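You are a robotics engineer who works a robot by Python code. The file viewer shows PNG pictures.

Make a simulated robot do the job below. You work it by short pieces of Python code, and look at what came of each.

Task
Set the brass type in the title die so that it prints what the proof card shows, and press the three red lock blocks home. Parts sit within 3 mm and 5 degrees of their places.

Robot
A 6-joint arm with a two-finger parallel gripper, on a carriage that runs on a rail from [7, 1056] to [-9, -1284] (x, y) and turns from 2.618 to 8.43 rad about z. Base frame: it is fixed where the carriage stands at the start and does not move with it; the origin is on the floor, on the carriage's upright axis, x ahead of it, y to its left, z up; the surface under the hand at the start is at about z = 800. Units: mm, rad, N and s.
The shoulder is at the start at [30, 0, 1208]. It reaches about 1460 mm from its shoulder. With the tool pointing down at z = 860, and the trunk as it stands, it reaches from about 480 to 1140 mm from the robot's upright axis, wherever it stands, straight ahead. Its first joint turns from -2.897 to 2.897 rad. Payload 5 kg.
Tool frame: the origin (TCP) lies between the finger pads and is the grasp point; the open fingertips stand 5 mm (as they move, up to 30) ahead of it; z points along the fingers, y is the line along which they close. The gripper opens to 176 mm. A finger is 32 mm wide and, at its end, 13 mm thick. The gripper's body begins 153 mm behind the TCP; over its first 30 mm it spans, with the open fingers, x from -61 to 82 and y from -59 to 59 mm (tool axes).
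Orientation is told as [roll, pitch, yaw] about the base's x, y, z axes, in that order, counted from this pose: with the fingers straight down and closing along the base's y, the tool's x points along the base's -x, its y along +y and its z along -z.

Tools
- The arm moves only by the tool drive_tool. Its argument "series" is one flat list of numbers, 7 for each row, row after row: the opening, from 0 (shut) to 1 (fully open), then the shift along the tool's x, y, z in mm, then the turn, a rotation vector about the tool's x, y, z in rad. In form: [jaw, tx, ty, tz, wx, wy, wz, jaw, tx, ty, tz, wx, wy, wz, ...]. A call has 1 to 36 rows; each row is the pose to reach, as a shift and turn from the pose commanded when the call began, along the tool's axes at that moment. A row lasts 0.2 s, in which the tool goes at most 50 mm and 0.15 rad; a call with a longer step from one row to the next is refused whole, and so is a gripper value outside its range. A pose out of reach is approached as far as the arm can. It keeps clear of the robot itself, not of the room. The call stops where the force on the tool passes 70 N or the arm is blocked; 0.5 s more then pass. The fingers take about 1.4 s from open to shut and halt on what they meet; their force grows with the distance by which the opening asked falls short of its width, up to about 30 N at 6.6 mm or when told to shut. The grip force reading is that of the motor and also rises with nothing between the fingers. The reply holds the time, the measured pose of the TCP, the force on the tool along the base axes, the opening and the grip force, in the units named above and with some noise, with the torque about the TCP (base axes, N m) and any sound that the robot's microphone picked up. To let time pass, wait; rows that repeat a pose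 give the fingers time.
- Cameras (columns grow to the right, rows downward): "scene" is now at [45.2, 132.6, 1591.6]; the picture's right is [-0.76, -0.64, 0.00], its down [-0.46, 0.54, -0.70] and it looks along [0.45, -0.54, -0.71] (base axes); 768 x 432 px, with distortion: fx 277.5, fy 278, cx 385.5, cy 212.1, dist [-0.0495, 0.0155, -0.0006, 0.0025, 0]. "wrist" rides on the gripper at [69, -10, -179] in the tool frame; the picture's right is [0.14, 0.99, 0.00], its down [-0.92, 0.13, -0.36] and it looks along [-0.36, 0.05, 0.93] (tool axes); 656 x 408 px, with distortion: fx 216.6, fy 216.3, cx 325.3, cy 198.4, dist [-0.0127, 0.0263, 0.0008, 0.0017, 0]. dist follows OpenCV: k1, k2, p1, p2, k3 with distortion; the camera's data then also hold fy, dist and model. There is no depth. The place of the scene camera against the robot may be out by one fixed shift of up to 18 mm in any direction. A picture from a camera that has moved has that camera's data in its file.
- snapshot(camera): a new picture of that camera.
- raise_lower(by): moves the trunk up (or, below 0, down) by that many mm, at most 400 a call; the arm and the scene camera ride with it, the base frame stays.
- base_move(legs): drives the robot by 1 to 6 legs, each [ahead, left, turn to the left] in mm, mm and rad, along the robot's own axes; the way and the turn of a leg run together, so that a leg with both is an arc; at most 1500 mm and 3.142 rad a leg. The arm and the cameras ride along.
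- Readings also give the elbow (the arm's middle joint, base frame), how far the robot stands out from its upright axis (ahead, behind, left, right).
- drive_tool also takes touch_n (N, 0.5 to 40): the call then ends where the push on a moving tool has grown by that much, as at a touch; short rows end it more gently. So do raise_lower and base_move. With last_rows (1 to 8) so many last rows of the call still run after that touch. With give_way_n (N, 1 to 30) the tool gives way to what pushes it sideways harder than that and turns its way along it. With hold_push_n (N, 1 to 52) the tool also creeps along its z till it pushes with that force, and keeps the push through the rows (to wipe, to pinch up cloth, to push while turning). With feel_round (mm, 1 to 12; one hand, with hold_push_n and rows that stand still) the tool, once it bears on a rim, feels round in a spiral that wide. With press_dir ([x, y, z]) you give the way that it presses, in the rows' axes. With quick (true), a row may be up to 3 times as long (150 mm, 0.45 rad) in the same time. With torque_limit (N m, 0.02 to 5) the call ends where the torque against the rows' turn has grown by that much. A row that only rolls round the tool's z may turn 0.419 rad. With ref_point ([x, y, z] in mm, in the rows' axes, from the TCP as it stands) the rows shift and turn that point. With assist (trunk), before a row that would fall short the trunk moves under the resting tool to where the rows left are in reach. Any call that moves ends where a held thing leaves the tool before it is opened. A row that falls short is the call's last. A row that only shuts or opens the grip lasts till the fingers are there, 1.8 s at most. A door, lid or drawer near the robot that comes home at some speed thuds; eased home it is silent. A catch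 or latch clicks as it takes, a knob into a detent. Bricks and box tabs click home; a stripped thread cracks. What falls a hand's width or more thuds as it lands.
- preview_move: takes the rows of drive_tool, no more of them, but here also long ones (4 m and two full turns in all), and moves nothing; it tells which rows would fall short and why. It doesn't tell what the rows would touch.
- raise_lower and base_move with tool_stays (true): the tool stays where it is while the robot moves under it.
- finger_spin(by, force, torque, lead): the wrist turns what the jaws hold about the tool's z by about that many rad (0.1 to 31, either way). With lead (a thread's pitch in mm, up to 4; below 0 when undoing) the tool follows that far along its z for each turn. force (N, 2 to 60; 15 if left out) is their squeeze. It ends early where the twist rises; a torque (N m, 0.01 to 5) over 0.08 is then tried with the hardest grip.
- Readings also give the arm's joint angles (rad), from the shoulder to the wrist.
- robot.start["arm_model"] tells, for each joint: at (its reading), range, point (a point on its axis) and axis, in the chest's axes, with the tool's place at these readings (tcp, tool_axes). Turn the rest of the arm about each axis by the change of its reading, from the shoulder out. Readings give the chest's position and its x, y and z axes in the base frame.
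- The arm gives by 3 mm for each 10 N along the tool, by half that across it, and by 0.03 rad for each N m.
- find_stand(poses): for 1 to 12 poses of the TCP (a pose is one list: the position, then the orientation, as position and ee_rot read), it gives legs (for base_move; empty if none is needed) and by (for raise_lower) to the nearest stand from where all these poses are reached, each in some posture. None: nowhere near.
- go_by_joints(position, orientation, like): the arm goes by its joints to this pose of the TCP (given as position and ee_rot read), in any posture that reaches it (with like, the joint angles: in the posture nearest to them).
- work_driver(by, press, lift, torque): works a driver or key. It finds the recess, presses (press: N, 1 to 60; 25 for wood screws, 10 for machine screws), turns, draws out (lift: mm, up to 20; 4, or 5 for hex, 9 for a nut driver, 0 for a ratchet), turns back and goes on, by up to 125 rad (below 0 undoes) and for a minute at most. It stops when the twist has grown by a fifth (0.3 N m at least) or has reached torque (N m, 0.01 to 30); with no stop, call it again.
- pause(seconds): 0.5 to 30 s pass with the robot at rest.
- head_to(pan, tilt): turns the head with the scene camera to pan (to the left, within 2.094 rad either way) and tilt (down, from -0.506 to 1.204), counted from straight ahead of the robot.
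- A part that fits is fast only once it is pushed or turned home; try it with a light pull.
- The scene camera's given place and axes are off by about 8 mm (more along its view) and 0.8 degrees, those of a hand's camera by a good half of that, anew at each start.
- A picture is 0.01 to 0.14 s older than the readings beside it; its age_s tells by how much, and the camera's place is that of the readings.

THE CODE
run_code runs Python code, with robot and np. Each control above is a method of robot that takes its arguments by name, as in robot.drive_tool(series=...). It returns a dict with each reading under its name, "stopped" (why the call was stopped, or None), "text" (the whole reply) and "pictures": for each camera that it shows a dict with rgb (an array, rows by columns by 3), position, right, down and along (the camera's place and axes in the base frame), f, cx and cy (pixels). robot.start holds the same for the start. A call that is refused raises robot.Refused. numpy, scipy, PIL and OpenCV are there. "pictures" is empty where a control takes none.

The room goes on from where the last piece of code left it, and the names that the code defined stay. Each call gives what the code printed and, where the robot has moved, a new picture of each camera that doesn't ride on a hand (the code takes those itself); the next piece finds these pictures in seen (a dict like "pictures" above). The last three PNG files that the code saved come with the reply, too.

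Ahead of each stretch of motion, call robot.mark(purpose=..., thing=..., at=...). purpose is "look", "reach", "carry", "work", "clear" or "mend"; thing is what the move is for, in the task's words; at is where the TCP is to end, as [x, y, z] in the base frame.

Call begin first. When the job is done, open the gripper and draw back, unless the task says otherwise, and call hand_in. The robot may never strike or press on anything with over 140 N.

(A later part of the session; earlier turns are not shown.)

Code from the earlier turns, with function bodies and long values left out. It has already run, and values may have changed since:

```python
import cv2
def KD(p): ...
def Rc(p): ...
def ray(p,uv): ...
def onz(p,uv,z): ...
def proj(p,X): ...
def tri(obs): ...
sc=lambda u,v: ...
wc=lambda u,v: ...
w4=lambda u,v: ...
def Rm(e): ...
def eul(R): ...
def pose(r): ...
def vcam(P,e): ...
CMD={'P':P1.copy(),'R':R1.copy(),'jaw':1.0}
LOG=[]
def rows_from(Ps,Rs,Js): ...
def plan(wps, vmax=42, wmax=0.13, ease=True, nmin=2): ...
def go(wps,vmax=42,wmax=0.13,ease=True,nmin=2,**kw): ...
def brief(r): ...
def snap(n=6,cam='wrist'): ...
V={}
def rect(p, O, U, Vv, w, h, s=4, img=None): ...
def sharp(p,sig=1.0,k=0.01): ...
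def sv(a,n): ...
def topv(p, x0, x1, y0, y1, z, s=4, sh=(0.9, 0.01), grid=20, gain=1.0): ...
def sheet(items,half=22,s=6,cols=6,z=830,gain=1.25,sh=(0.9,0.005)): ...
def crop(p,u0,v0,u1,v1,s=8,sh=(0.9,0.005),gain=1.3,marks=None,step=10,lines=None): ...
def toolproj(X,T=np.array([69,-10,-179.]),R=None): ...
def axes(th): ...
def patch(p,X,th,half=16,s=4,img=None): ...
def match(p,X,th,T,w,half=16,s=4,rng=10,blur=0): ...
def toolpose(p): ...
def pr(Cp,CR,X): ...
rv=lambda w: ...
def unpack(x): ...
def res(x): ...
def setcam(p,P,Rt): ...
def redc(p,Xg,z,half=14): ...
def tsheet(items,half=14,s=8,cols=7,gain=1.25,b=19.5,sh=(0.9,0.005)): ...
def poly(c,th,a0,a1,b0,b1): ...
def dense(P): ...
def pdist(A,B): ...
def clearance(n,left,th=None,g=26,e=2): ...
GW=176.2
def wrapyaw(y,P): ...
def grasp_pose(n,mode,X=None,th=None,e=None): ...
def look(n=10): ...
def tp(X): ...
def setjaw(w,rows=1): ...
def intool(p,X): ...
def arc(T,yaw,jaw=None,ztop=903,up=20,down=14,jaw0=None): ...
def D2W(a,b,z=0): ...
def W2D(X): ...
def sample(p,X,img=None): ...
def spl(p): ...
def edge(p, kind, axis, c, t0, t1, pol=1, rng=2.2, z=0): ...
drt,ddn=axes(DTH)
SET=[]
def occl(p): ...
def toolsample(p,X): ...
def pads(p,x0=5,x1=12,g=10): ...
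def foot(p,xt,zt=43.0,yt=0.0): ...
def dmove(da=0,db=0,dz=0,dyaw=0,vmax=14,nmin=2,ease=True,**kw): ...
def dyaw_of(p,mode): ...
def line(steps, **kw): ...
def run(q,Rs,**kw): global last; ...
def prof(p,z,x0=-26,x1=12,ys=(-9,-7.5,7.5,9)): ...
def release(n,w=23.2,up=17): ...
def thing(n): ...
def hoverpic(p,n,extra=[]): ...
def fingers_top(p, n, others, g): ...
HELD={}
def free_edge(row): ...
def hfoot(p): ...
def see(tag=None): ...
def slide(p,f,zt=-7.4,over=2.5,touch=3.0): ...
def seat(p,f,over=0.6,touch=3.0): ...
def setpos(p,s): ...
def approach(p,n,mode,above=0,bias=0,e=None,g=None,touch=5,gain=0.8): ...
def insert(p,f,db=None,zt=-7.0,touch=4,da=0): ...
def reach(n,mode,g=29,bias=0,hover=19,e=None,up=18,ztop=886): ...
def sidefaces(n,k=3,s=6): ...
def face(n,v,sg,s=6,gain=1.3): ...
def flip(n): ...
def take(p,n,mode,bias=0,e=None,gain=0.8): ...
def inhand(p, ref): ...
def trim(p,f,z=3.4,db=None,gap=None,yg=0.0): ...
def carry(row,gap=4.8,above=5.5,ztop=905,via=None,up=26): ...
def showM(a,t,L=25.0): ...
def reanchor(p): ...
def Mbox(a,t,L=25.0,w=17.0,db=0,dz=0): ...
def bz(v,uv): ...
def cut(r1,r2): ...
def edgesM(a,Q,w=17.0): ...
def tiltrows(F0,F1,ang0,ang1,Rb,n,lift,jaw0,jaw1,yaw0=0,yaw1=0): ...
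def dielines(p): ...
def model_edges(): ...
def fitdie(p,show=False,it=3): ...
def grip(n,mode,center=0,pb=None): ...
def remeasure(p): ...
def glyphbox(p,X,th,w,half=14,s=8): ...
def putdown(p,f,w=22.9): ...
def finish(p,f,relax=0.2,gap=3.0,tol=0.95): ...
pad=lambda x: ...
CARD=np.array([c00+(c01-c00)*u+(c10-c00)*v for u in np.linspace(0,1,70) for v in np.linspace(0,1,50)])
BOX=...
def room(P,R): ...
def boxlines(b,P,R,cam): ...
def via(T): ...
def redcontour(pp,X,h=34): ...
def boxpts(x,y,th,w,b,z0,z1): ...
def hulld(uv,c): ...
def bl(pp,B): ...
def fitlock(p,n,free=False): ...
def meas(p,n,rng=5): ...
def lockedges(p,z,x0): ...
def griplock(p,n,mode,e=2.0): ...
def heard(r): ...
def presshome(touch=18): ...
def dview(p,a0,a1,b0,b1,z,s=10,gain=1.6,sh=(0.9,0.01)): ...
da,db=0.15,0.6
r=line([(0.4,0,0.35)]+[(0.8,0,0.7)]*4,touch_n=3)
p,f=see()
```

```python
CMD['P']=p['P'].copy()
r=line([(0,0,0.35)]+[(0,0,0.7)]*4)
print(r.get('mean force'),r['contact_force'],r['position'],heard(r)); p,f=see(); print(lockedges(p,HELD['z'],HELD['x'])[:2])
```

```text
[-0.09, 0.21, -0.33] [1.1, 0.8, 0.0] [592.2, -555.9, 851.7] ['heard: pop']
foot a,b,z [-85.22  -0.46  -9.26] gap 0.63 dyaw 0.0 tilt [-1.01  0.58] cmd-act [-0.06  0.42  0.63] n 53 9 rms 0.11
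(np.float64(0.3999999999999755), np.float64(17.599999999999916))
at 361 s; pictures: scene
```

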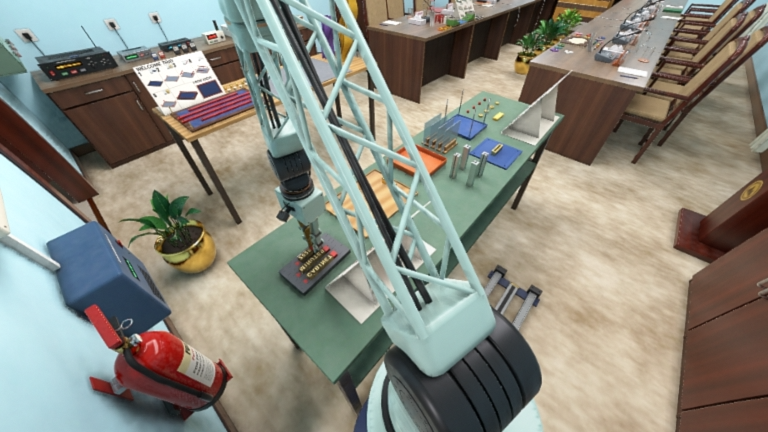

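```python
for i,t in enumerate(LOG[183:],183):
    L=t.split('\n'); print(i,' | '.join(l for l in L if l.split(':')[0] in('t','position','ee_rot','contact_force','moment','mean force','heard') ), [l[:20] for l in L if l.startswith('stopped')], [l for l in L if l.startswith('joint angles')])
```

```text
183 t: 313.3 | position: [524.5, -584.4, 866.9] | ee_rot: [-0.003, -0.002, -1.527] | contact_force: [-0.5, 0.1, -0.4] | moment: [-0.02, 0.01, 0.0] [] ['joint angles: [0.356, 0.721, 0.0, 2.374, -0.068, 0.051, 1.248]']
184 t: 314.8 | position: [522.8, -584.3, 856.3] | ee_rot: [-0.001, -0.002, -1.527] | contact_force: [0.1, -0.2, 0.4] | moment: [-0.02, -0.02, 0.0] [] ['joint angles: [0.358, 0.738, 0.0, 2.377, -0.096, 0.028, 1.276]']
185 t: 316.1 | position: [522.7, -583.7, 853.1] | ee_rot: [-0.001, -0.002, -1.528] | contact_force: [0.7, -2.2, -0.1] | moment: [-0.02, 0.08, -0.03] | heard: snap ['stopped in row 4: th'] ['joint angles: [0.358, 0.744, 0.0, 2.377, -0.122, 0.023, 1.302]']
186 t: 316.9 | position: [522.5, -583.9, 855.2] | ee_rot: [-0.002, -0.003, -1.529] | contact_force: [0.6, -0.7, 0.1] | moment: [-0.08, -0.04, -0.02] | heard: pop [] ['joint angles: [0.356, 0.738, 0.0, 2.381, -0.136, 0.023, 1.318]']
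187 t: 317.7 | position: [523.7, -584.1, 860.4] | ee_rot: [-0.005, -0.004, -1.528] | contact_force: [0.9, -1.0, 0.1] | moment: [0.01, 0.04, -0.01] [] ['joint angles: [0.356, 0.73, 0.0, 2.377, -0.11, 0.037, 1.29]']
188 t: 320.2 | position: [522.9, -584.7, 852.4] | ee_rot: [0.003, -0.003, -1.528] | contact_force: [0.2, -0.2, 1.0] | moment: [-0.01, 0.01, 0.0] ['stopped in row 10: t'] ['joint angles: [0.36, 0.744, 0.0, 2.382, -0.15, 0.01, 1.33]']
189 t: 321.2 | position: [521.8, -584.2, 855.9] | ee_rot: [0.005, -0.003, -1.528] | contact_force: [0.1, 0.8, 0.1] | mean force: [-0.14, -0.29, 0.48] | moment: [0.01, -0.05, 0.0] [] ['joint angles: [0.36, 0.742, 0.0, 2.382, -0.148, 0.01, 1.328]']
190 t: 323.9 | position: [522.3, -586.3, 862.8] | ee_rot: [-0.002, 0.002, -1.529] | contact_force: [-0.7, -0.7, -0.1] | moment: [0.0, 0.0, 0.01] [] ['joint angles: [0.363, 0.723, 0.0, 2.377, 0.047, 0.042, 1.129]']
191 t: 325.2 | position: [522.9, -583.2, 855.7] | ee_rot: [-0.002, 0.002, -1.529] | contact_force: [0.0, 0.4, -0.7] | moment: [0.01, 0.02, -0.02] [] ['joint angles: [0.36, 0.74, 0.0, 2.377, 0.066, 0.026, 1.112]']
192 t: 327.0 | position: [522.3, -584.1, 853.4] | ee_rot: [0.0, 0.001, -1.53] | contact_force: [-0.9, -3.0, 0.3] | moment: [-0.13, -0.01, -0.02] | heard: snap ['stopped in row 7: th'] ['joint angles: [0.361, 0.744, 0.0, 2.379, 0.084, 0.019, 1.094]']
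193 t: 328.2 | position: [522.3, -584.1, 853.4] | ee_rot: [0.0, 0.001, -1.53] | contact_force: [-1.4, -4.0, 0.6] | mean force: [-1.64, -3.74, 1.75] | moment: [-0.08, 0.02, -0.02] [] ['joint angles: [0.361, 0.744, 0.0, 2.379, 0.082, 0.019, 1.096]']
194 t: 329.3 | position: [522.3, -584.1, 853.4] | ee_rot: [0.0, 0.001, -1.53] | contact_force: [-0.3, -3.3, -2.6] | mean force: [-0.71, -4.15, -1.42] | moment: [-0.14, 0.04, 0.02] [] ['joint angles: [0.361, 0.744, 0.0, 2.379, 0.082, 0.019, 1.098]']
195 t: 330.3 | position: [522.2, -584.2, 853.4] | ee_rot: [0.002, 0.001, -1.53] | contact_force: [0.1, 0.2, -0.8] | mean force: [-0.37, -0.22, -0.19] | moment: [0.03, 0.0, 0.04] [] ['joint angles: [0.361, 0.744, 0.0, 2.379, 0.096, 0.019, 1.08]']
196 t: 332.6 | position: [706.0, -404.3, 862.6] | ee_rot: [-0.003, 0.0, -0.956] | contact_force: [0.2, -0.4, 0.1] | moment: [-0.05, -0.02, 0.01] [] ['joint angles: [0.009, 0.796, 0.0, 2.042, -0.012, 0.305, 0.965]']
197 t: 334.1 | position: [706.2, -406.8, 843.7] | ee_rot: [0.0, -0.002, -0.941] | contact_force: [-0.6, -0.3, -1.2] | moment: [-0.01, 0.01, -0.02] [] ['joint angles: [0.014, 0.824, 0.0, 2.04, -0.007, 0.278, 0.942]']
198 t: 335.1 | position: [706.0, -406.8, 843.7] | ee_rot: [0.0, -0.002, -0.941] | contact_force: [-0.6, 0.2, -1.0] | mean force: [0.09, -0.04, -0.18] | moment: [0.04, -0.02, -0.02] [] ['joint angles: [0.014, 0.824, 0.0, 2.04, -0.007, 0.278, 0.944]']
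199 t: 337.3 | position: [557.7, -582.7, 869.2] | ee_rot: [0.001, -0.001, -1.523] | contact_force: [0.3, 0.1, 0.2] | moment: [-0.02, -0.05, 0.01] [] ['joint angles: [0.333, 0.724, 0.0, 2.307, 0.007, 0.112, 1.194]']
200 t: 338.8 | position: [558.5, -584.3, 863.6] | ee_rot: [0.001, 0.001, -1.523] | contact_force: [-1.8, -0.9, 0.4] | moment: [-0.01, 0.04, -0.03] ['stopped in row 5: th'] ['joint angles: [0.335, 0.735, 0.0, 2.304, 0.009, 0.103, 1.19]']
201 t: 340.4 | position: [558.4, -582.6, 857.2] | ee_rot: [0.001, 0.001, -1.523] | contact_force: [-0.2, 0.4, -0.5] | moment: [0.05, 0.0, -0.02] [] ['joint angles: [0.335, 0.747, 0.0, 2.307, 0.014, 0.087, 1.185]']
202 t: 342.5 | position: [557.8, -582.5, 853.6] | ee_rot: [0.001, 0.001, -1.523] | contact_force: [-0.1, -0.1, 0.1] | moment: [0.03, 0.03, 0.01] ['stopped in row 8: th'] ['joint angles: [0.335, 0.752, 0.0, 2.306, 0.017, 0.084, 1.182]']
203 t: 344.9 | position: [557.6, -583.0, 853.3] | ee_rot: [0.002, 0.001, -1.523] | contact_force: [0.7, -0.1, -0.4] | moment: [0.0, -0.03, -0.01] ['stopped in row 9: th'] ['joint angles: [0.337, 0.754, 0.0, 2.307, 0.021, 0.08, 1.176]']
204 t: 345.9 | position: [557.7, -582.9, 853.2] | ee_rot: [0.003, 0.008, -1.527] | contact_force: [0.5, 1.7, -1.9] | moment: [-0.17, 0.05, 0.08] | heard: snap ['stopped in row 3: th'] ['joint angles: [0.339, 0.754, 0.0, 2.307, 0.086, 0.082, 1.112]']
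205 t: 346.8 | position: [558.1, -584.1, 852.9] | ee_rot: [0.0, -0.002, -1.526] | contact_force: [0.1, -0.4, 0.6] | mean force: [1.17, 2.11, -0.28] | moment: [0.01, 0.08, 0.0] [] ['joint angles: [0.337, 0.754, 0.0, 2.307, -0.012, 0.079, 1.208]']
206 t: 348.9 | position: [629.0, -367.3, 860.4] | ee_rot: [0.001, -0.006, -1.811] | contact_force: [-0.5, 0.3, 1.1] | moment: [-0.02, -0.05, -0.01] [] ['joint angles: [-0.054, 0.756, 0.0, 2.215, -0.033, 0.171, 1.908]']
207 t: 350.2 | position: [628.2, -370.8, 842.2] | ee_rot: [0.001, -0.003, -1.812] | contact_force: [-0.2, -0.4, 0.2] | moment: [-0.01, -0.01, 0.0] [] ['joint angles: [-0.049, 0.787, 0.0, 2.215, -0.017, 0.14, 1.885]']
208 t: 351.1 | position: [628.1, -370.9, 842.2] | ee_rot: [-0.001, -0.003, -1.812] | contact_force: [-0.7, 0.0, 0.6] | mean force: [0.01, 0.05, -0.12] | moment: [0.02, 0.05, 0.0] [] ['joint angles: [-0.049, 0.787, 0.0, 2.215, -0.017, 0.14, 1.885]']
209 t: 353.1 | position: [594.0, -554.5, 866.3] | ee_rot: [-0.003, 0.0, -1.526] | contact_force: [-0.1, -0.3, -0.1] | moment: [-0.01, -0.01, -0.02] [] ['joint angles: [0.271, 0.74, 0.0, 2.25, -0.003, 0.155, 1.267]']
210 t: 353.9 | position: [595.5, -554.4, 864.0] | ee_rot: [-0.004, 0.0, -1.526] | contact_force: [-0.4, 0.2, -0.4] | moment: [0.01, 0.08, 0.02] [] ['joint angles: [0.269, 0.744, 0.0, 2.248, -0.003, 0.152, 1.269]']
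211 t: 355.4 | position: [593.6, -554.0, 861.4] | ee_rot: [-0.003, 0.0, -1.526] | contact_force: [1.3, 0.1, 1.4] | moment: [0.0, -0.02, 0.0] ['stopped in row 5: th'] ['joint angles: [0.269, 0.749, 0.0, 2.251, 0.0, 0.143, 1.265]']
212 t: 356.9 | position: [593.3, -553.4, 856.6] | ee_rot: [-0.004, 0.0, -1.526] | contact_force: [-0.6, -0.2, -0.7] | moment: [-0.08, 0.06, -0.02] [] ['joint angles: [0.267, 0.757, 0.0, 2.25, -0.007, 0.136, 1.276]']
213 t: 359.1 | position: [592.6, -556.3, 851.6] | ee_rot: [0.001, 0.017, -1.526] | contact_force: [-0.6, 6.7, -0.4] | moment: [0.69, -0.21, 0.05] | heard: snap ['stopped in row 8: th'] ['joint angles: [0.276, 0.766, 0.0, 2.248, 0.099, 0.134, 1.159]']
214 t: 359.8 | position: [592.5, -556.3, 851.6] | ee_rot: [0.0, 0.012, -1.525] | contact_force: [1.0, 3.5, -0.3] | moment: [-0.03, -0.1, 0.09] ['stopped in row 1: th'] ['joint angles: [0.274, 0.764, 0.0, 2.25, 0.08, 0.131, 1.182]']
215 t: 361.0 | position: [592.2, -555.9, 851.7] | ee_rot: [0.0, 0.0, -1.527] | contact_force: [1.1, 0.8, 0.0] | mean force: [-0.09, 0.21, -0.33] | moment: [0.0, -0.05, -0.08] | heard: pop [] ['joint angles: [0.271, 0.764, 0.0, 2.253, 0.007, 0.124, 1.258]']
at 361 s; pictures: none, as the robot has not moved
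```

```python
CMD['P']=p['P'].copy()
robot.mark(purpose="work",thing="red lock block",at=list(map(float,CMD['P'])))
db=0.3
r=line([(0,0.1,0.8),(0,0.2,2),(0,db,6),(0,db,12),(-0.4,db,19),(-0.9,db,27),(-1,db,31),(-1,db,29),(-1,db,23),(-0.8,db,17.5),(-0.4,db,14),(-0.2,db,12.6)],touch_n=4); print(r['contact_force'],r['position'],heard(r))
p,f=see(); print(lockedges(p,HELD['z'],HELD['x'])[:2])
for s in SET[14:18]: print(s['n'],round(s['a'],2),np.round(setpos(p,s),2))
sv(crop(p,270,130,370,220,10,gain=1.5),'a.png')
```

```text
[-0.2, -0.1, 0.4] [592.9, -553.6, 863.5] []
foot a,b,z [-85.78   0.     2.8 ] gap 1.18 dyaw -0.1 tilt [-2.6   0.82] cmd-act [ 0.36 -0.23  0.55] n 53 10 rms 0.11
(np.float64(0.49999999999997513), np.float64(18.399999999999913))
2b -32.35 [-32.22   0.21   0.96]
0 -45.1 [-44.56  -0.06   0.97]
2a -56.82 [-56.6    0.28   0.95]
6 -69.5 [-68.86   0.28   0.92]
at 364 s; pictures: scene, a.png
```

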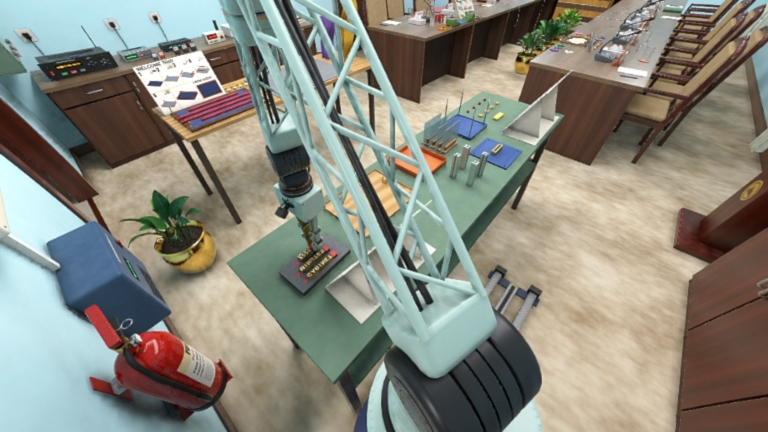

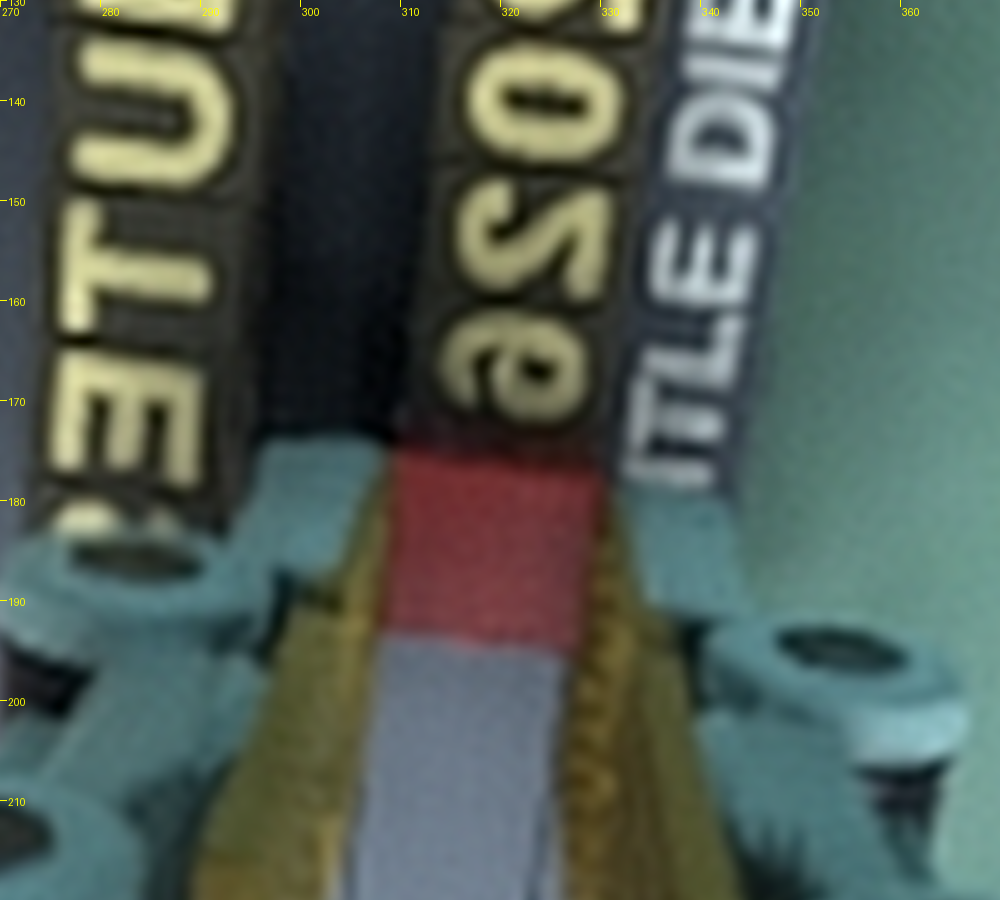

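```python
da,db=0.7,0.0
r=line([(da,db,-0.3),(da,db,-1.3),(da,db,-2.3),(da,db,-3.3),(da,db,-4.5),(da,db,-6.5),(da,db,-9.0)],touch_n=3); print(r['contact_force'],r['moment'],r['position'],heard(r)); p,f=see()
print(lockedges(p,HELD['z'],HELD['x'])[:2])
```

```text
[-0.4, 0.2, 0.0] [-0.01, -0.01, 0.02] [594.2, -554.4, 855.2] []
foot a,b,z [-85.42  -0.11  -6.61] gap 0.83 dyaw 0.1 tilt [-1.35  0.41] cmd-act [ 0.69 -0.06  0.95] n 53 9 rms 0.13
(np.float64(0.3999999999999755), np.float64(17.999999999999915))
at 366 s; pictures: scene
```

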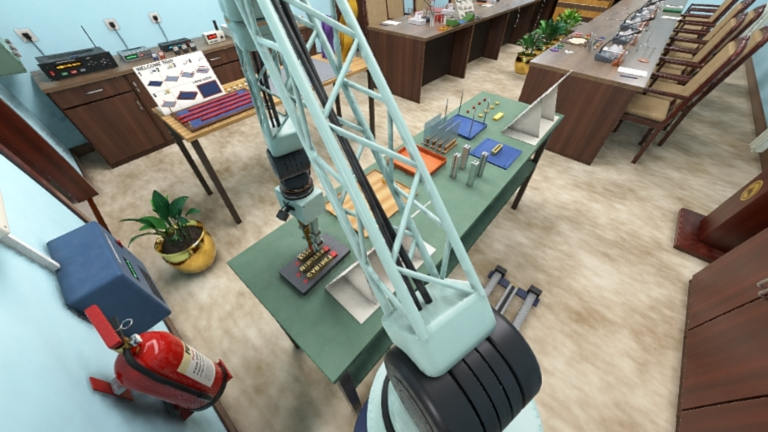

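```python
CMD['P']=p['P'].copy()
robot.mark(purpose="work",thing="red lock block",at=list(map(float,CMD['P']+[0,0,-2.6])))
r=line([(0,0,-k) for k in (1.5,3,4.5,6,7,7,5.4,3.8,3.0,3.0)]); print(r.get('mean force'),r['contact_force'],r['moment'],r['ee_rot'],r['position'],heard(r)); p,f=see()
print(lockedges(p,HELD['z'],HELD['x'])[:2])
```

```text
None [-3.0, 4.5, 0.2] [-0.08, 0.09, 0.18] [0.0, 0.013, -1.527] [593.4, -553.9, 851.8] ['heard: snap']
foot a,b,z [-85.08  -0.16  -9.23] gap 0.49 dyaw 0.1 tilt [-1.22 13.36] cmd-act [ 0.2   0.06 -0.26] n 53 9 rms 0.12
(np.float64(0.29999999999997584), np.float64(17.599999999999916))
at 368 s; pictures: scene
```

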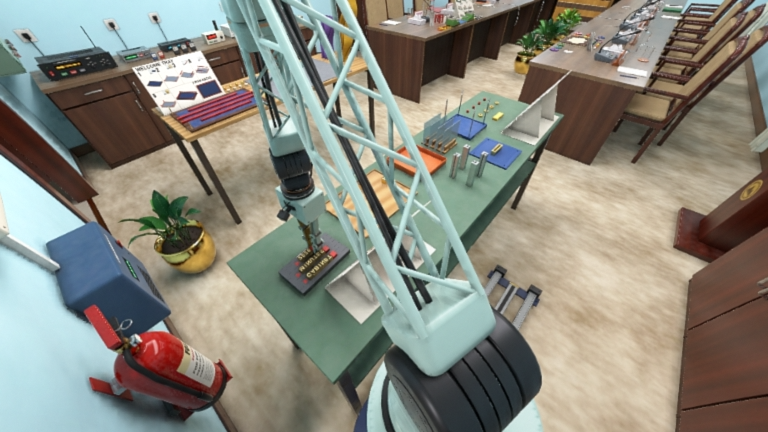

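```python
r=release('L3',23.2); print(r.get('mean force'),r['contact_force'],r['moment'],r['ee_rot'],r['grip_width'],heard(r))
p,f=see(); V['rL3']=p; print(lockedges(p,HELD['z'],HELD['x'])[:2])
im,I=dview(p,-135,-55,-20,90,11.7,9); sv(im,'c.png')
sv(crop(p,270,130,370,220,10,gain=1.5),'a.png')
```

```text
[-0.63, -0.51, 0.76] [0.2, 0.0, -0.1] [0.01, 0.0, 0.0] [0.002, 0.013, -1.525] 23.2 []
foot a,b,z [-84.72   0.31  -9.49] gap 0.13 dyaw 0.5 tilt [ 1.79 12.16] cmd-act [-0.21 -0.29 -0.01] n 52 9 rms 0.13
(np.float64(-0.300000000000022), np.float64(17.099999999999916))
at 369 s; pictures: scene, c.png, a.png
```

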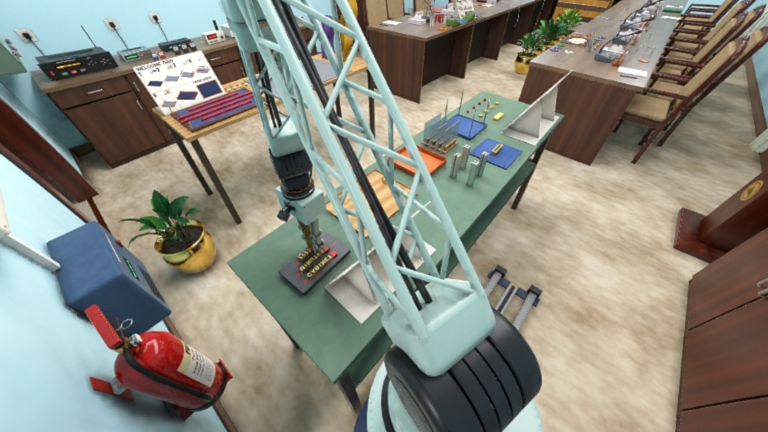

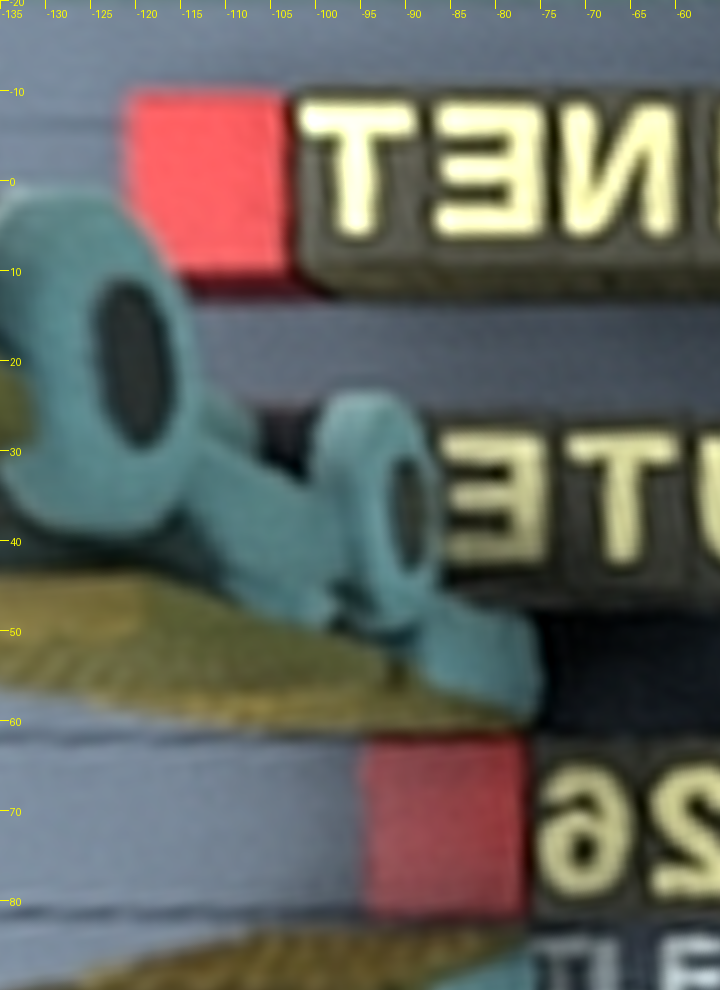

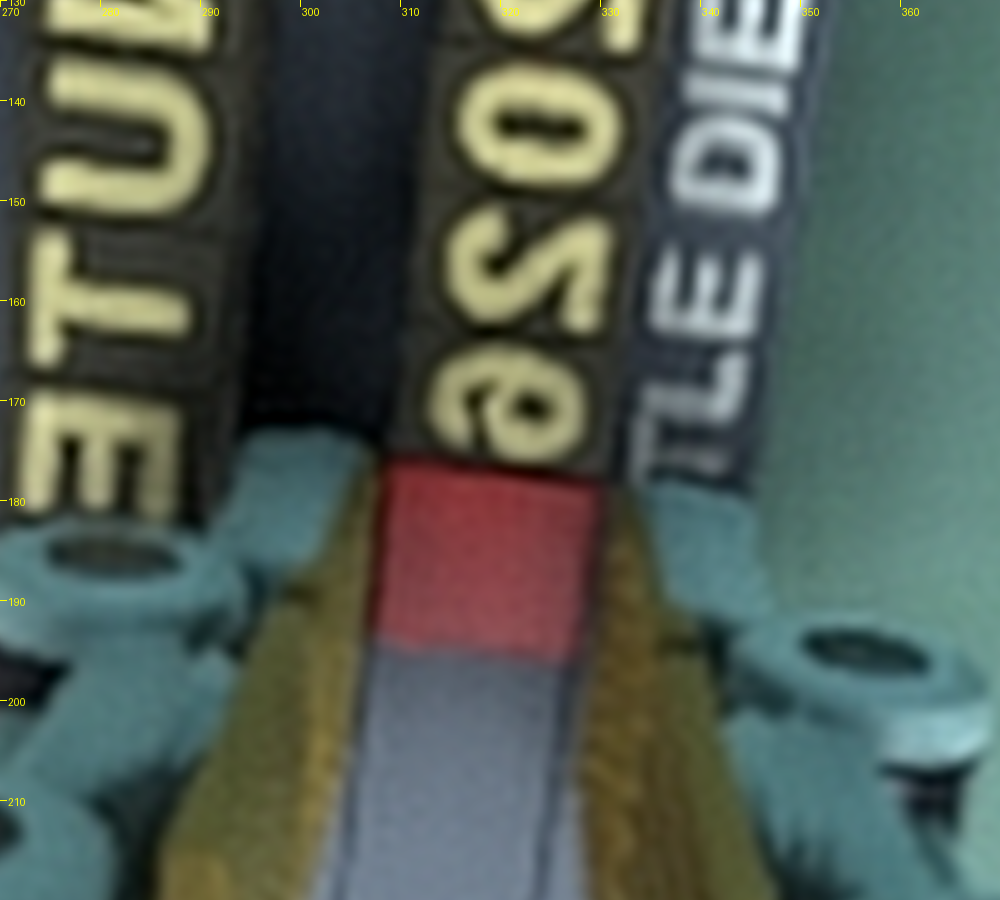

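```python
CMD['P']=p['P'].copy()
robot.mark(purpose="work",thing="red lock block",at=list(map(float,CMD['P']+[0,0,0.9])))
r=line([(0,-0.2,0.3),(0,-0.4,0.6),(0,-0.4,0.6)]); print(r['contact_force'],r['moment'],r['ee_rot'],heard(r)); p,f=see()
print(lockedges(p,HELD['z'],HELD['x'])[:2])
```

```text
[0.0, -0.3, -0.2] [0.01, -0.05, 0.02] [0.002, 0.0, -1.527] []
foot a,b,z [-84.85  -0.08  -8.2 ] gap 0.25 dyaw 0.6 tilt [-0.38  0.8 ] cmd-act [-0.35 -0.1  -0.8 ] n 52 9 rms 0.10
(np.float64(0.1999999999999762), np.float64(17.299999999999912))
at 370 s; pictures: scene
```

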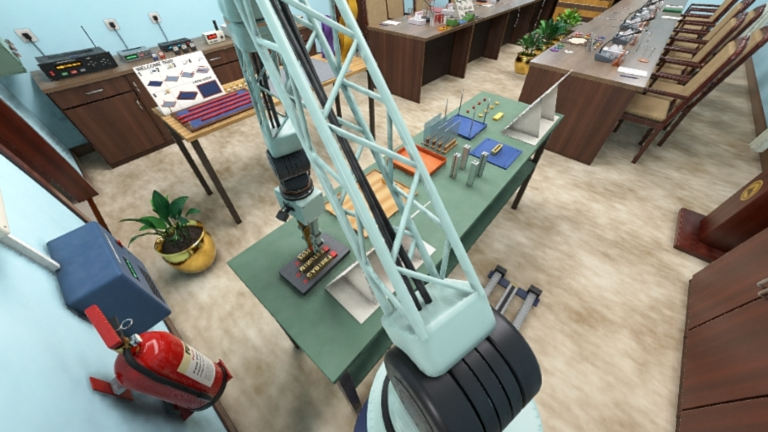

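```python
CMD['P']=p['P'].copy()
r=setjaw(18.0,2); print(r.get('mean force'),r['moment'],r['grip_width'],r['grip_force'],heard(r))
r=line([(0,0,0.3)]+[(0,0,0.55)]*4); print(r.get('mean force'),r['contact_force'],r['moment'],r['ee_rot'],r['position'],heard(r)); p,f=see()
print(lockedges(p,HELD['z'],HELD['x'])[:2])
```

```text
[-0.45, 0.17, -0.22] [0.0, -0.01, 0.01] 20.1 5.1 ['heard: pop']
[-0.05, -0.14, 0.69] [-0.4, 0.6, 1.4] [0.03, 0.01, 0.02] [0.002, 0.0, -1.528] [594.0, -552.9, 853.6] []
foot a,b,z [-84.68   0.11  -7.34] gap 0.08 dyaw 1.2 tilt [1.17 0.13] cmd-act [-0.19 -0.12 -0.32] n 52 9 rms 0.11
(np.float64(-0.10000000000002274), np.float64(17.199999999999918))
at 372 s; pictures: scene
```

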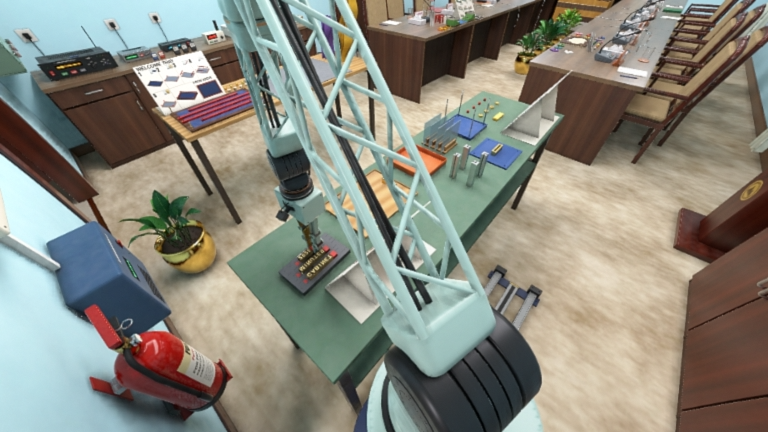

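```python
CMD['P']=p['P'].copy(); HELD.update(z=21.0)
robot.mark(purpose="work",thing="red lock block",at=list(map(float,CMD['P']+[0,0,-1])))
r=setjaw(0,1); print(r['grip_width'],r['grip_force'],r['contact_force'],heard(r))
p=look(14); fitdie(p); far,near=lockedges(p,HELD['z'],8.7)[:2]; HELD['x']=(far+near)/2; print(far,near,hfoot(p)); V['gL3b']=p
db=-0.05
r=line([(0,0,0.8),(0,0,2),(0,db,6),(0,db,12),(-0.4,db,19),(-0.9,db,26),(-1,db,30),(-1,db,28),(-1,db,22),(-0.8,db,16.5),(-0.4,db,13),(-0.1,db,11.6)],touch_n=4); print(r['contact_force'],r['position'],heard(r))
p,f=see(); print(lockedges(p,HELD['z'],HELD['x'])[:2])
for s in SET[14:18]: print(s['n'],round(s['a'],2),np.round(setpos(p,s),2))
sv(crop(p,270,130,370,220,10,gain=1.5),'a.png')
```

```text
20.1 27.5 [0.2, -0.4, 0.7] []
-0.20000000000002593 16.99999999999991 [-85.61  72.04  -7.66]
[-0.3, 0.6, -0.4] [592.6, -553.1, 864.3] []
foot a,b,z [-86.03  -0.48   3.32] gap 1.43 dyaw 1.3 tilt [0.6  0.16] cmd-act [0.25 0.51 0.57] n 52 10 rms 0.13
(np.float64(-0.10000000000008491), np.float64(17.399999999999853))
2b -32.35 [-32.32   0.12   0.95]
0 -45.1 [-44.61  -0.05   0.96]
2a -56.82 [-56.69   0.21   0.92]
6 -69.5 [-68.92   0.21   0.93]
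at 376 s; pictures: scene, a.png
```

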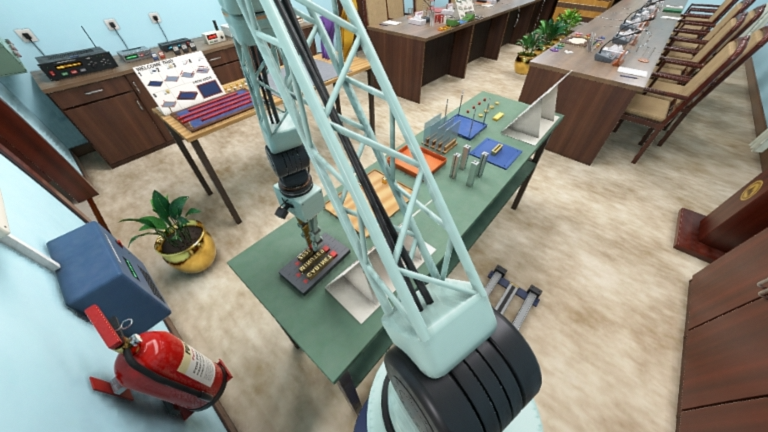

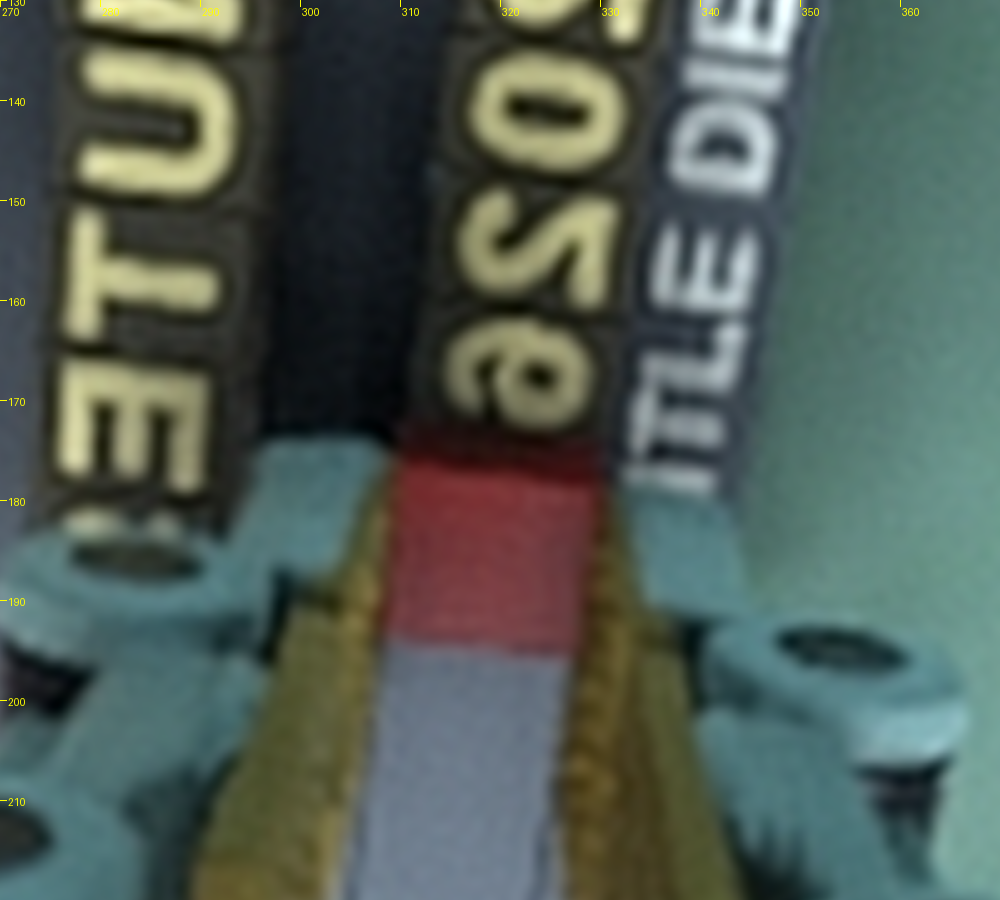

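```python
da,db=0.85,0.36
r=line([(da,db,-0.3),(da,db,-1.3),(da,db,-2.3),(da,db,-3.3),(da,db,-4.5),(da,db,-6.5),(da,db,-9.2)],touch_n=3); print(r['contact_force'],r['moment'],r['position'],heard(r)); p,f=see()
print(lockedges(p,HELD['z'],HELD['x'])[:2])
```

```text
[1.0, -1.6, 0.7] [-0.01, 0.02, -0.01] [592.6, -553.3, 854.3] []
foot a,b,z [-84.88  -0.21  -5.93] gap 0.28 dyaw 1.6 tilt [ 0.51 -0.08] cmd-act [-0.06  0.6   0.62] n 53 10 rms 0.13
(np.float64(-0.20000000000008455), np.float64(16.999999999999854))
at 377 s; pictures: scene
```

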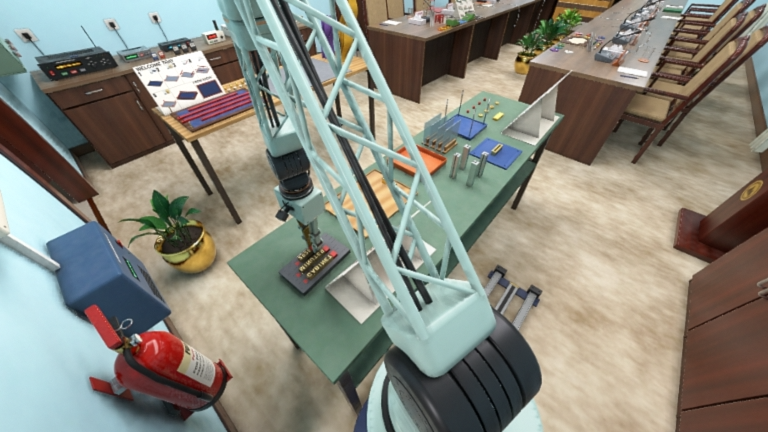

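```python
CMD['P']=p['P'].copy()
robot.mark(purpose="work",thing="red lock block",at=list(map(float,CMD['P']+[0,0,-2.6])))
da,db=-0.45,0.1
r=line([(da,db,-k) for k in (1.2,2.6,4.2,5.8,7.4,9,9,7,5,3.5,2.55,2.55,2.55)]); print(r['text']); p,f=see()
print(lockedges(p,HELD['z'],HELD['x'])[:2])
```

```text
t: 380.0
position: [594.8, -552.9, 852.8]
ee_rot: [-0.004, -0.011, -1.523]
contact_force: [-1.7, 0.9, -0.5]
mean force: [-1.74, 1.39, -0.14]
moment: [0.18, 0.12, -0.09]
grip_width: 20.1
grip_force: 28.1
joint angles: [0.262, 0.764, 0.0, 2.251, -0.101, 0.126, 1.372]
elbow: [494.1, -524.9, 1644.3]
joints allow a turn about the tool's z of: [1.745, -4.363]
trunk travel left (down, up): [-175.0, 175.0]
robot x, y, heading: [-2.9, -403.6, 0.011]
stands out: [656.0, 247.0, 1691.0, 1113.0]
chest position: [-2.5, -402.4, 1207.2]
chest axes: [[1.0, 0.0096, -0.0001], [-0.0096, 1.0, -0.0008], [0.0001, 0.0008, 1.0]]
head pan, tilt: [-0.871, 0.789]
heard: snap
foot a,b,z [-85.74  -0.23  -9.33] gap 1.15 dyaw 0.9 tilt [ -5.36 -13.18] cmd-act [-0.14 -0.13  0.75] n 53 9 rms 0.12
(np.float64(-0.40000000000008384), np.float64(16.599999999999856))
at 380 s; pictures: scene
```

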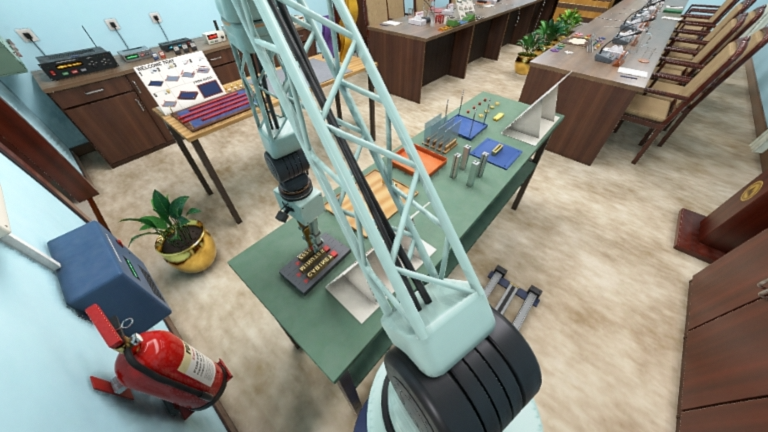

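```python
r=release('L3',23.0); print(r['text'])
p,f=see(); V['rL3b']=p; print(lockedges(p,HELD['z'],HELD['x'])[:2])
im,I=dview(p,-135,-55,-20,90,11.7,9); sv(im,'c.png')
sv(crop(p,270,130,370,220,10,gain=1.5),'a.png')
```

```text
t: 380.8
position: [594.5, -552.1, 852.0]
ee_rot: [0.001, 0.002, -1.528]
contact_force: [0.7, 0.0, 0.2]
mean force: [-0.27, 0.04, -0.34]
moment: [0.0, 0.01, -0.03]
grip_width: 22.9
grip_force: 0.1
joint angles: [0.269, 0.764, 0.0, 2.251, 0.012, 0.126, 1.255]
elbow: [493.5, -527.5, 1649.1]
joints allow a turn about the tool's z of: [1.745, -4.363]
trunk travel left (down, up): [-175.0, 175.0]
robot x, y, heading: [-2.9, -403.8, 0.011]
stands out: [656.0, 247.0, 1691.0, 1112.0]
chest position: [-1.7, -403.6, 1208.7]
chest axes: [[1.0, 0.0087, -0.0001], [-0.0087, 1.0, 0.0], [0.0001, 0.0, 1.0]]
head pan, tilt: [-0.871, 0.789]
foot a,b,z [-85.91   0.63  -9.39] gap 1.31 dyaw 2.9 tilt [-0.23  1.62] cmd-act [ 0.65 -0.76  0.93] n 51 9 rms 0.10
(np.float64(-0.20000000000008455), np.float64(16.999999999999854))
at 381 s; pictures: scene, c.png, a.png
```

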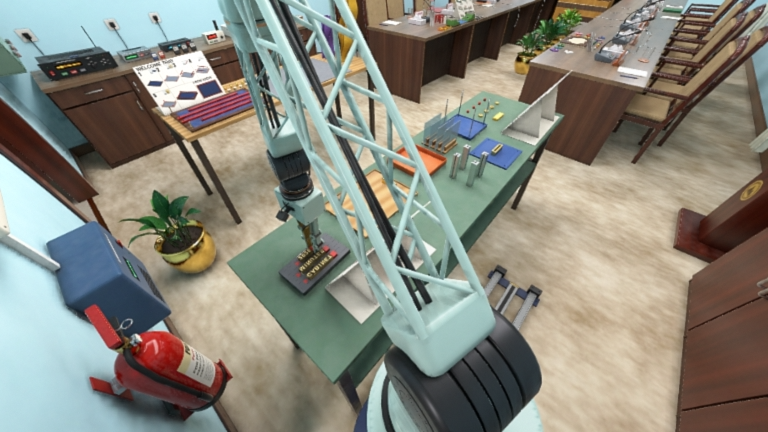

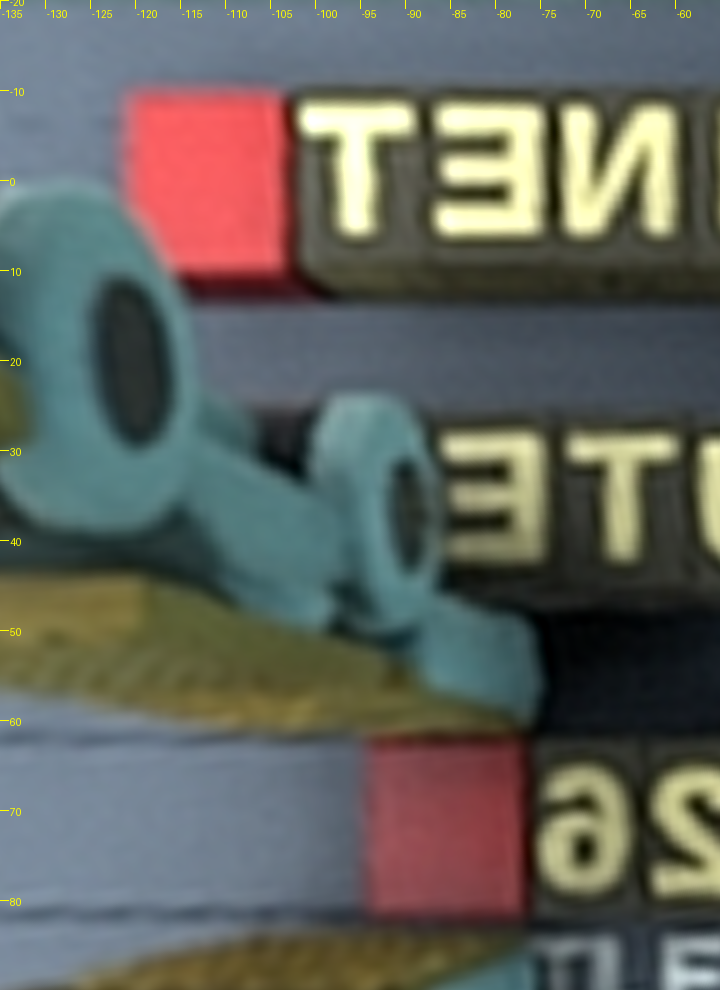

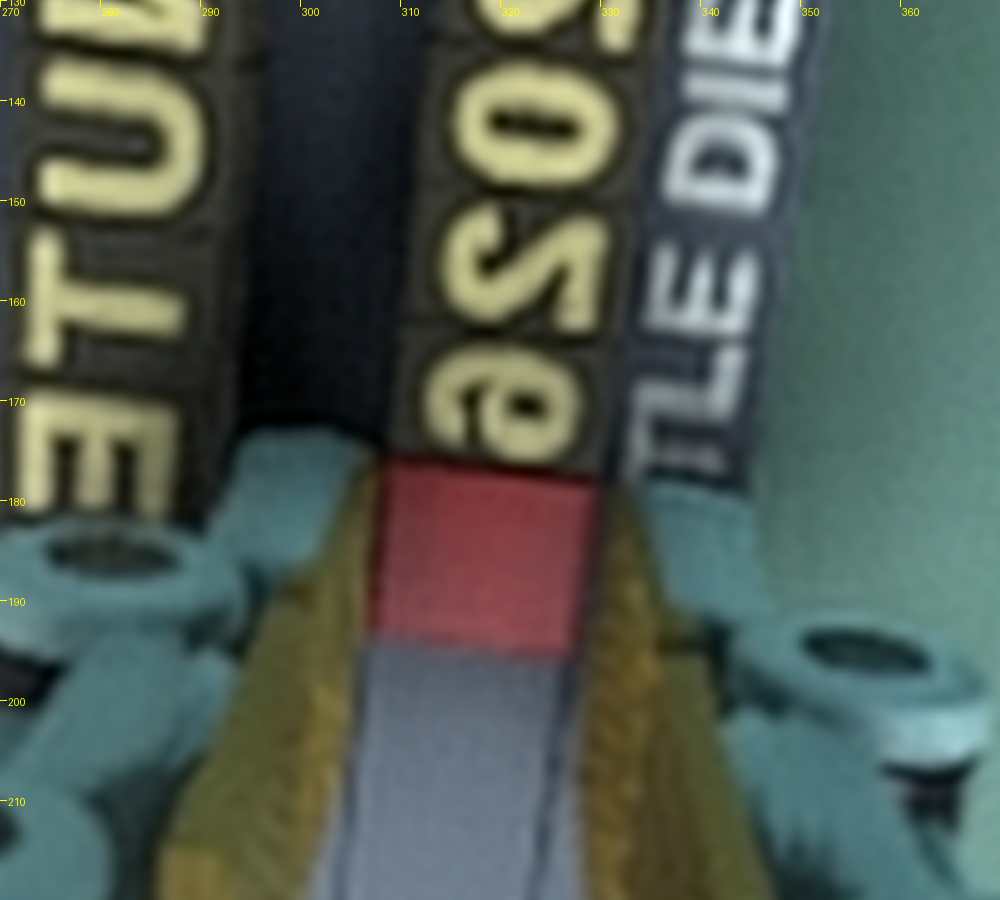

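```python
print(CARD.min(0),CARD.max(0),BOX)
CMD['P']=p['P'].copy()
S=CMD['P']; y0=CMD['yaw']
E=np.array([625,-565,975.])
st=[(0,-0.3,2),(0,-0.35,6),(0,-0.35,12),(0,-0.35,21)]
q1=np.array([list(S+drt*s[0]+ddn*s[1]+[0,0,s[2]])+[y0,CMD['jaw']] for s in st])
q2=[]
for u,j in ((0.16,23),(0.4,50),(0.66,90),(0.86,130),(0.96,165),(1,176)):
    A=q1[-1,:3]; P=A+(E-A)*np.array([u*u,u*u,u]); q2.append(list(P)+[y0,j/GW])
q=np.vstack([q1,q2])
for row in q: print(np.round(row,2),np.round(room(row[:3],CMD['R'])), 'finger min x',round(row[0]-row[4]*GW/2-45))
```

```text
[ 321. -837.  800.] [ 470.  -472.4 1021. ] [((-20, 20), (-30, 30), (-10, 32)), ((-25, 25), (-48, 48), (-70, -10)), ((-35, 35), (-70, 70), (-153, -70)), ((-61, 82), (-59, 59), (-183, -153)), ((-75, 110), (-70, 70), (-330, -183))]
[ 594.18 -553.91  853.89   -1.52    0.13] [ 98.  99. 111. 161. 167.] finger min x 538
[ 594.13 -553.91  857.89   -1.52    0.13] [ 99. 101. 113. 163. 169.] finger min x 538
[ 594.13 -553.91  863.89   -1.52    0.13] [100. 104. 116. 166. 172.] finger min x 538
[ 594.13 -553.91  872.89   -1.52    0.13] [104. 109. 121. 171. 177.] finger min x 538
[ 594.92 -554.2   889.23   -1.52    0.13] [112. 118. 130. 180. 186.] finger min x 538
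[ 599.07 -555.69  913.74   -1.52    0.28] [128. 135. 147. 196. 202.] finger min x 529
[ 607.58 -558.74  940.28   -1.52    0.51] [149. 156. 168. 218. 223.] finger min x 518
[ 616.96 -562.11  960.7    -1.52    0.74] [168. 175. 187. 236. 242.] finger min x 507
[ 622.58 -564.13  970.92   -1.52    0.94] [178. 185. 197. 247. 252.] finger min x 495
[ 625.   -565.    975.     -1.52    1.  ] [183. 189. 201. 251. 256.] finger min x 492
at 381 s; pictures: none, as the robot has not moved
```

```python
robot.mark(purpose="clear",thing="red lock block",at=list(map(float,E)))
r=run(q,[CMD['R']]*len(q)); print(r['text'])
SET.append(dict(n='L3',row=3,a=-85.6,w=17.8))
p=look(30); V['end']=p
sv(cv2.resize(p['rgb'],None,fx=2,fy=2,interpolation=cv2.INTER_CUBIC),'a.png')
try:
    print(fitdie(p))
except Exception as e: print('fit',e)
im,I=dview(p,-175,55,-35,105,13,5,gain=1.3); sv(im,'b.png')
```

```text
t: 383.3
position: [623.5, -564.2, 974.3]
ee_rot: [0.003, 0.003, -1.524]
contact_force: [-0.3, -0.2, -0.4]
moment: [0.07, -0.06, 0.01]
grip_width: 175.2
grip_force: 0.0
joint angles: [0.272, 0.585, 0.0, 2.166, 0.003, 0.391, 1.258]
elbow: [410.4, -508.7, 1722.7]
joints allow a turn about the tool's z of: [1.745, -4.189]
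trunk travel left (down, up): [-175.0, 175.0]
robot x, y, heading: [-2.9, -403.8, 0.011]
stands out: [745.0, 247.0, 1691.0, 1112.0]
chest position: [-1.8, -403.8, 1208.7]
chest axes: [[1.0, 0.0087, 0.0001], [-0.0087, 1.0, 0.0002], [-0.0001, -0.0002, 1.0]]
head pan, tilt: [-0.871, 0.789]
{'x': array([ 0.59, -0.4 ,  0.41, -0.38,  1.42, -1.59]), 'n': 53, 'na': 12, 'rms': 0.27621943671804444}
at 383 s; pictures: scene, a.png, b.png
```

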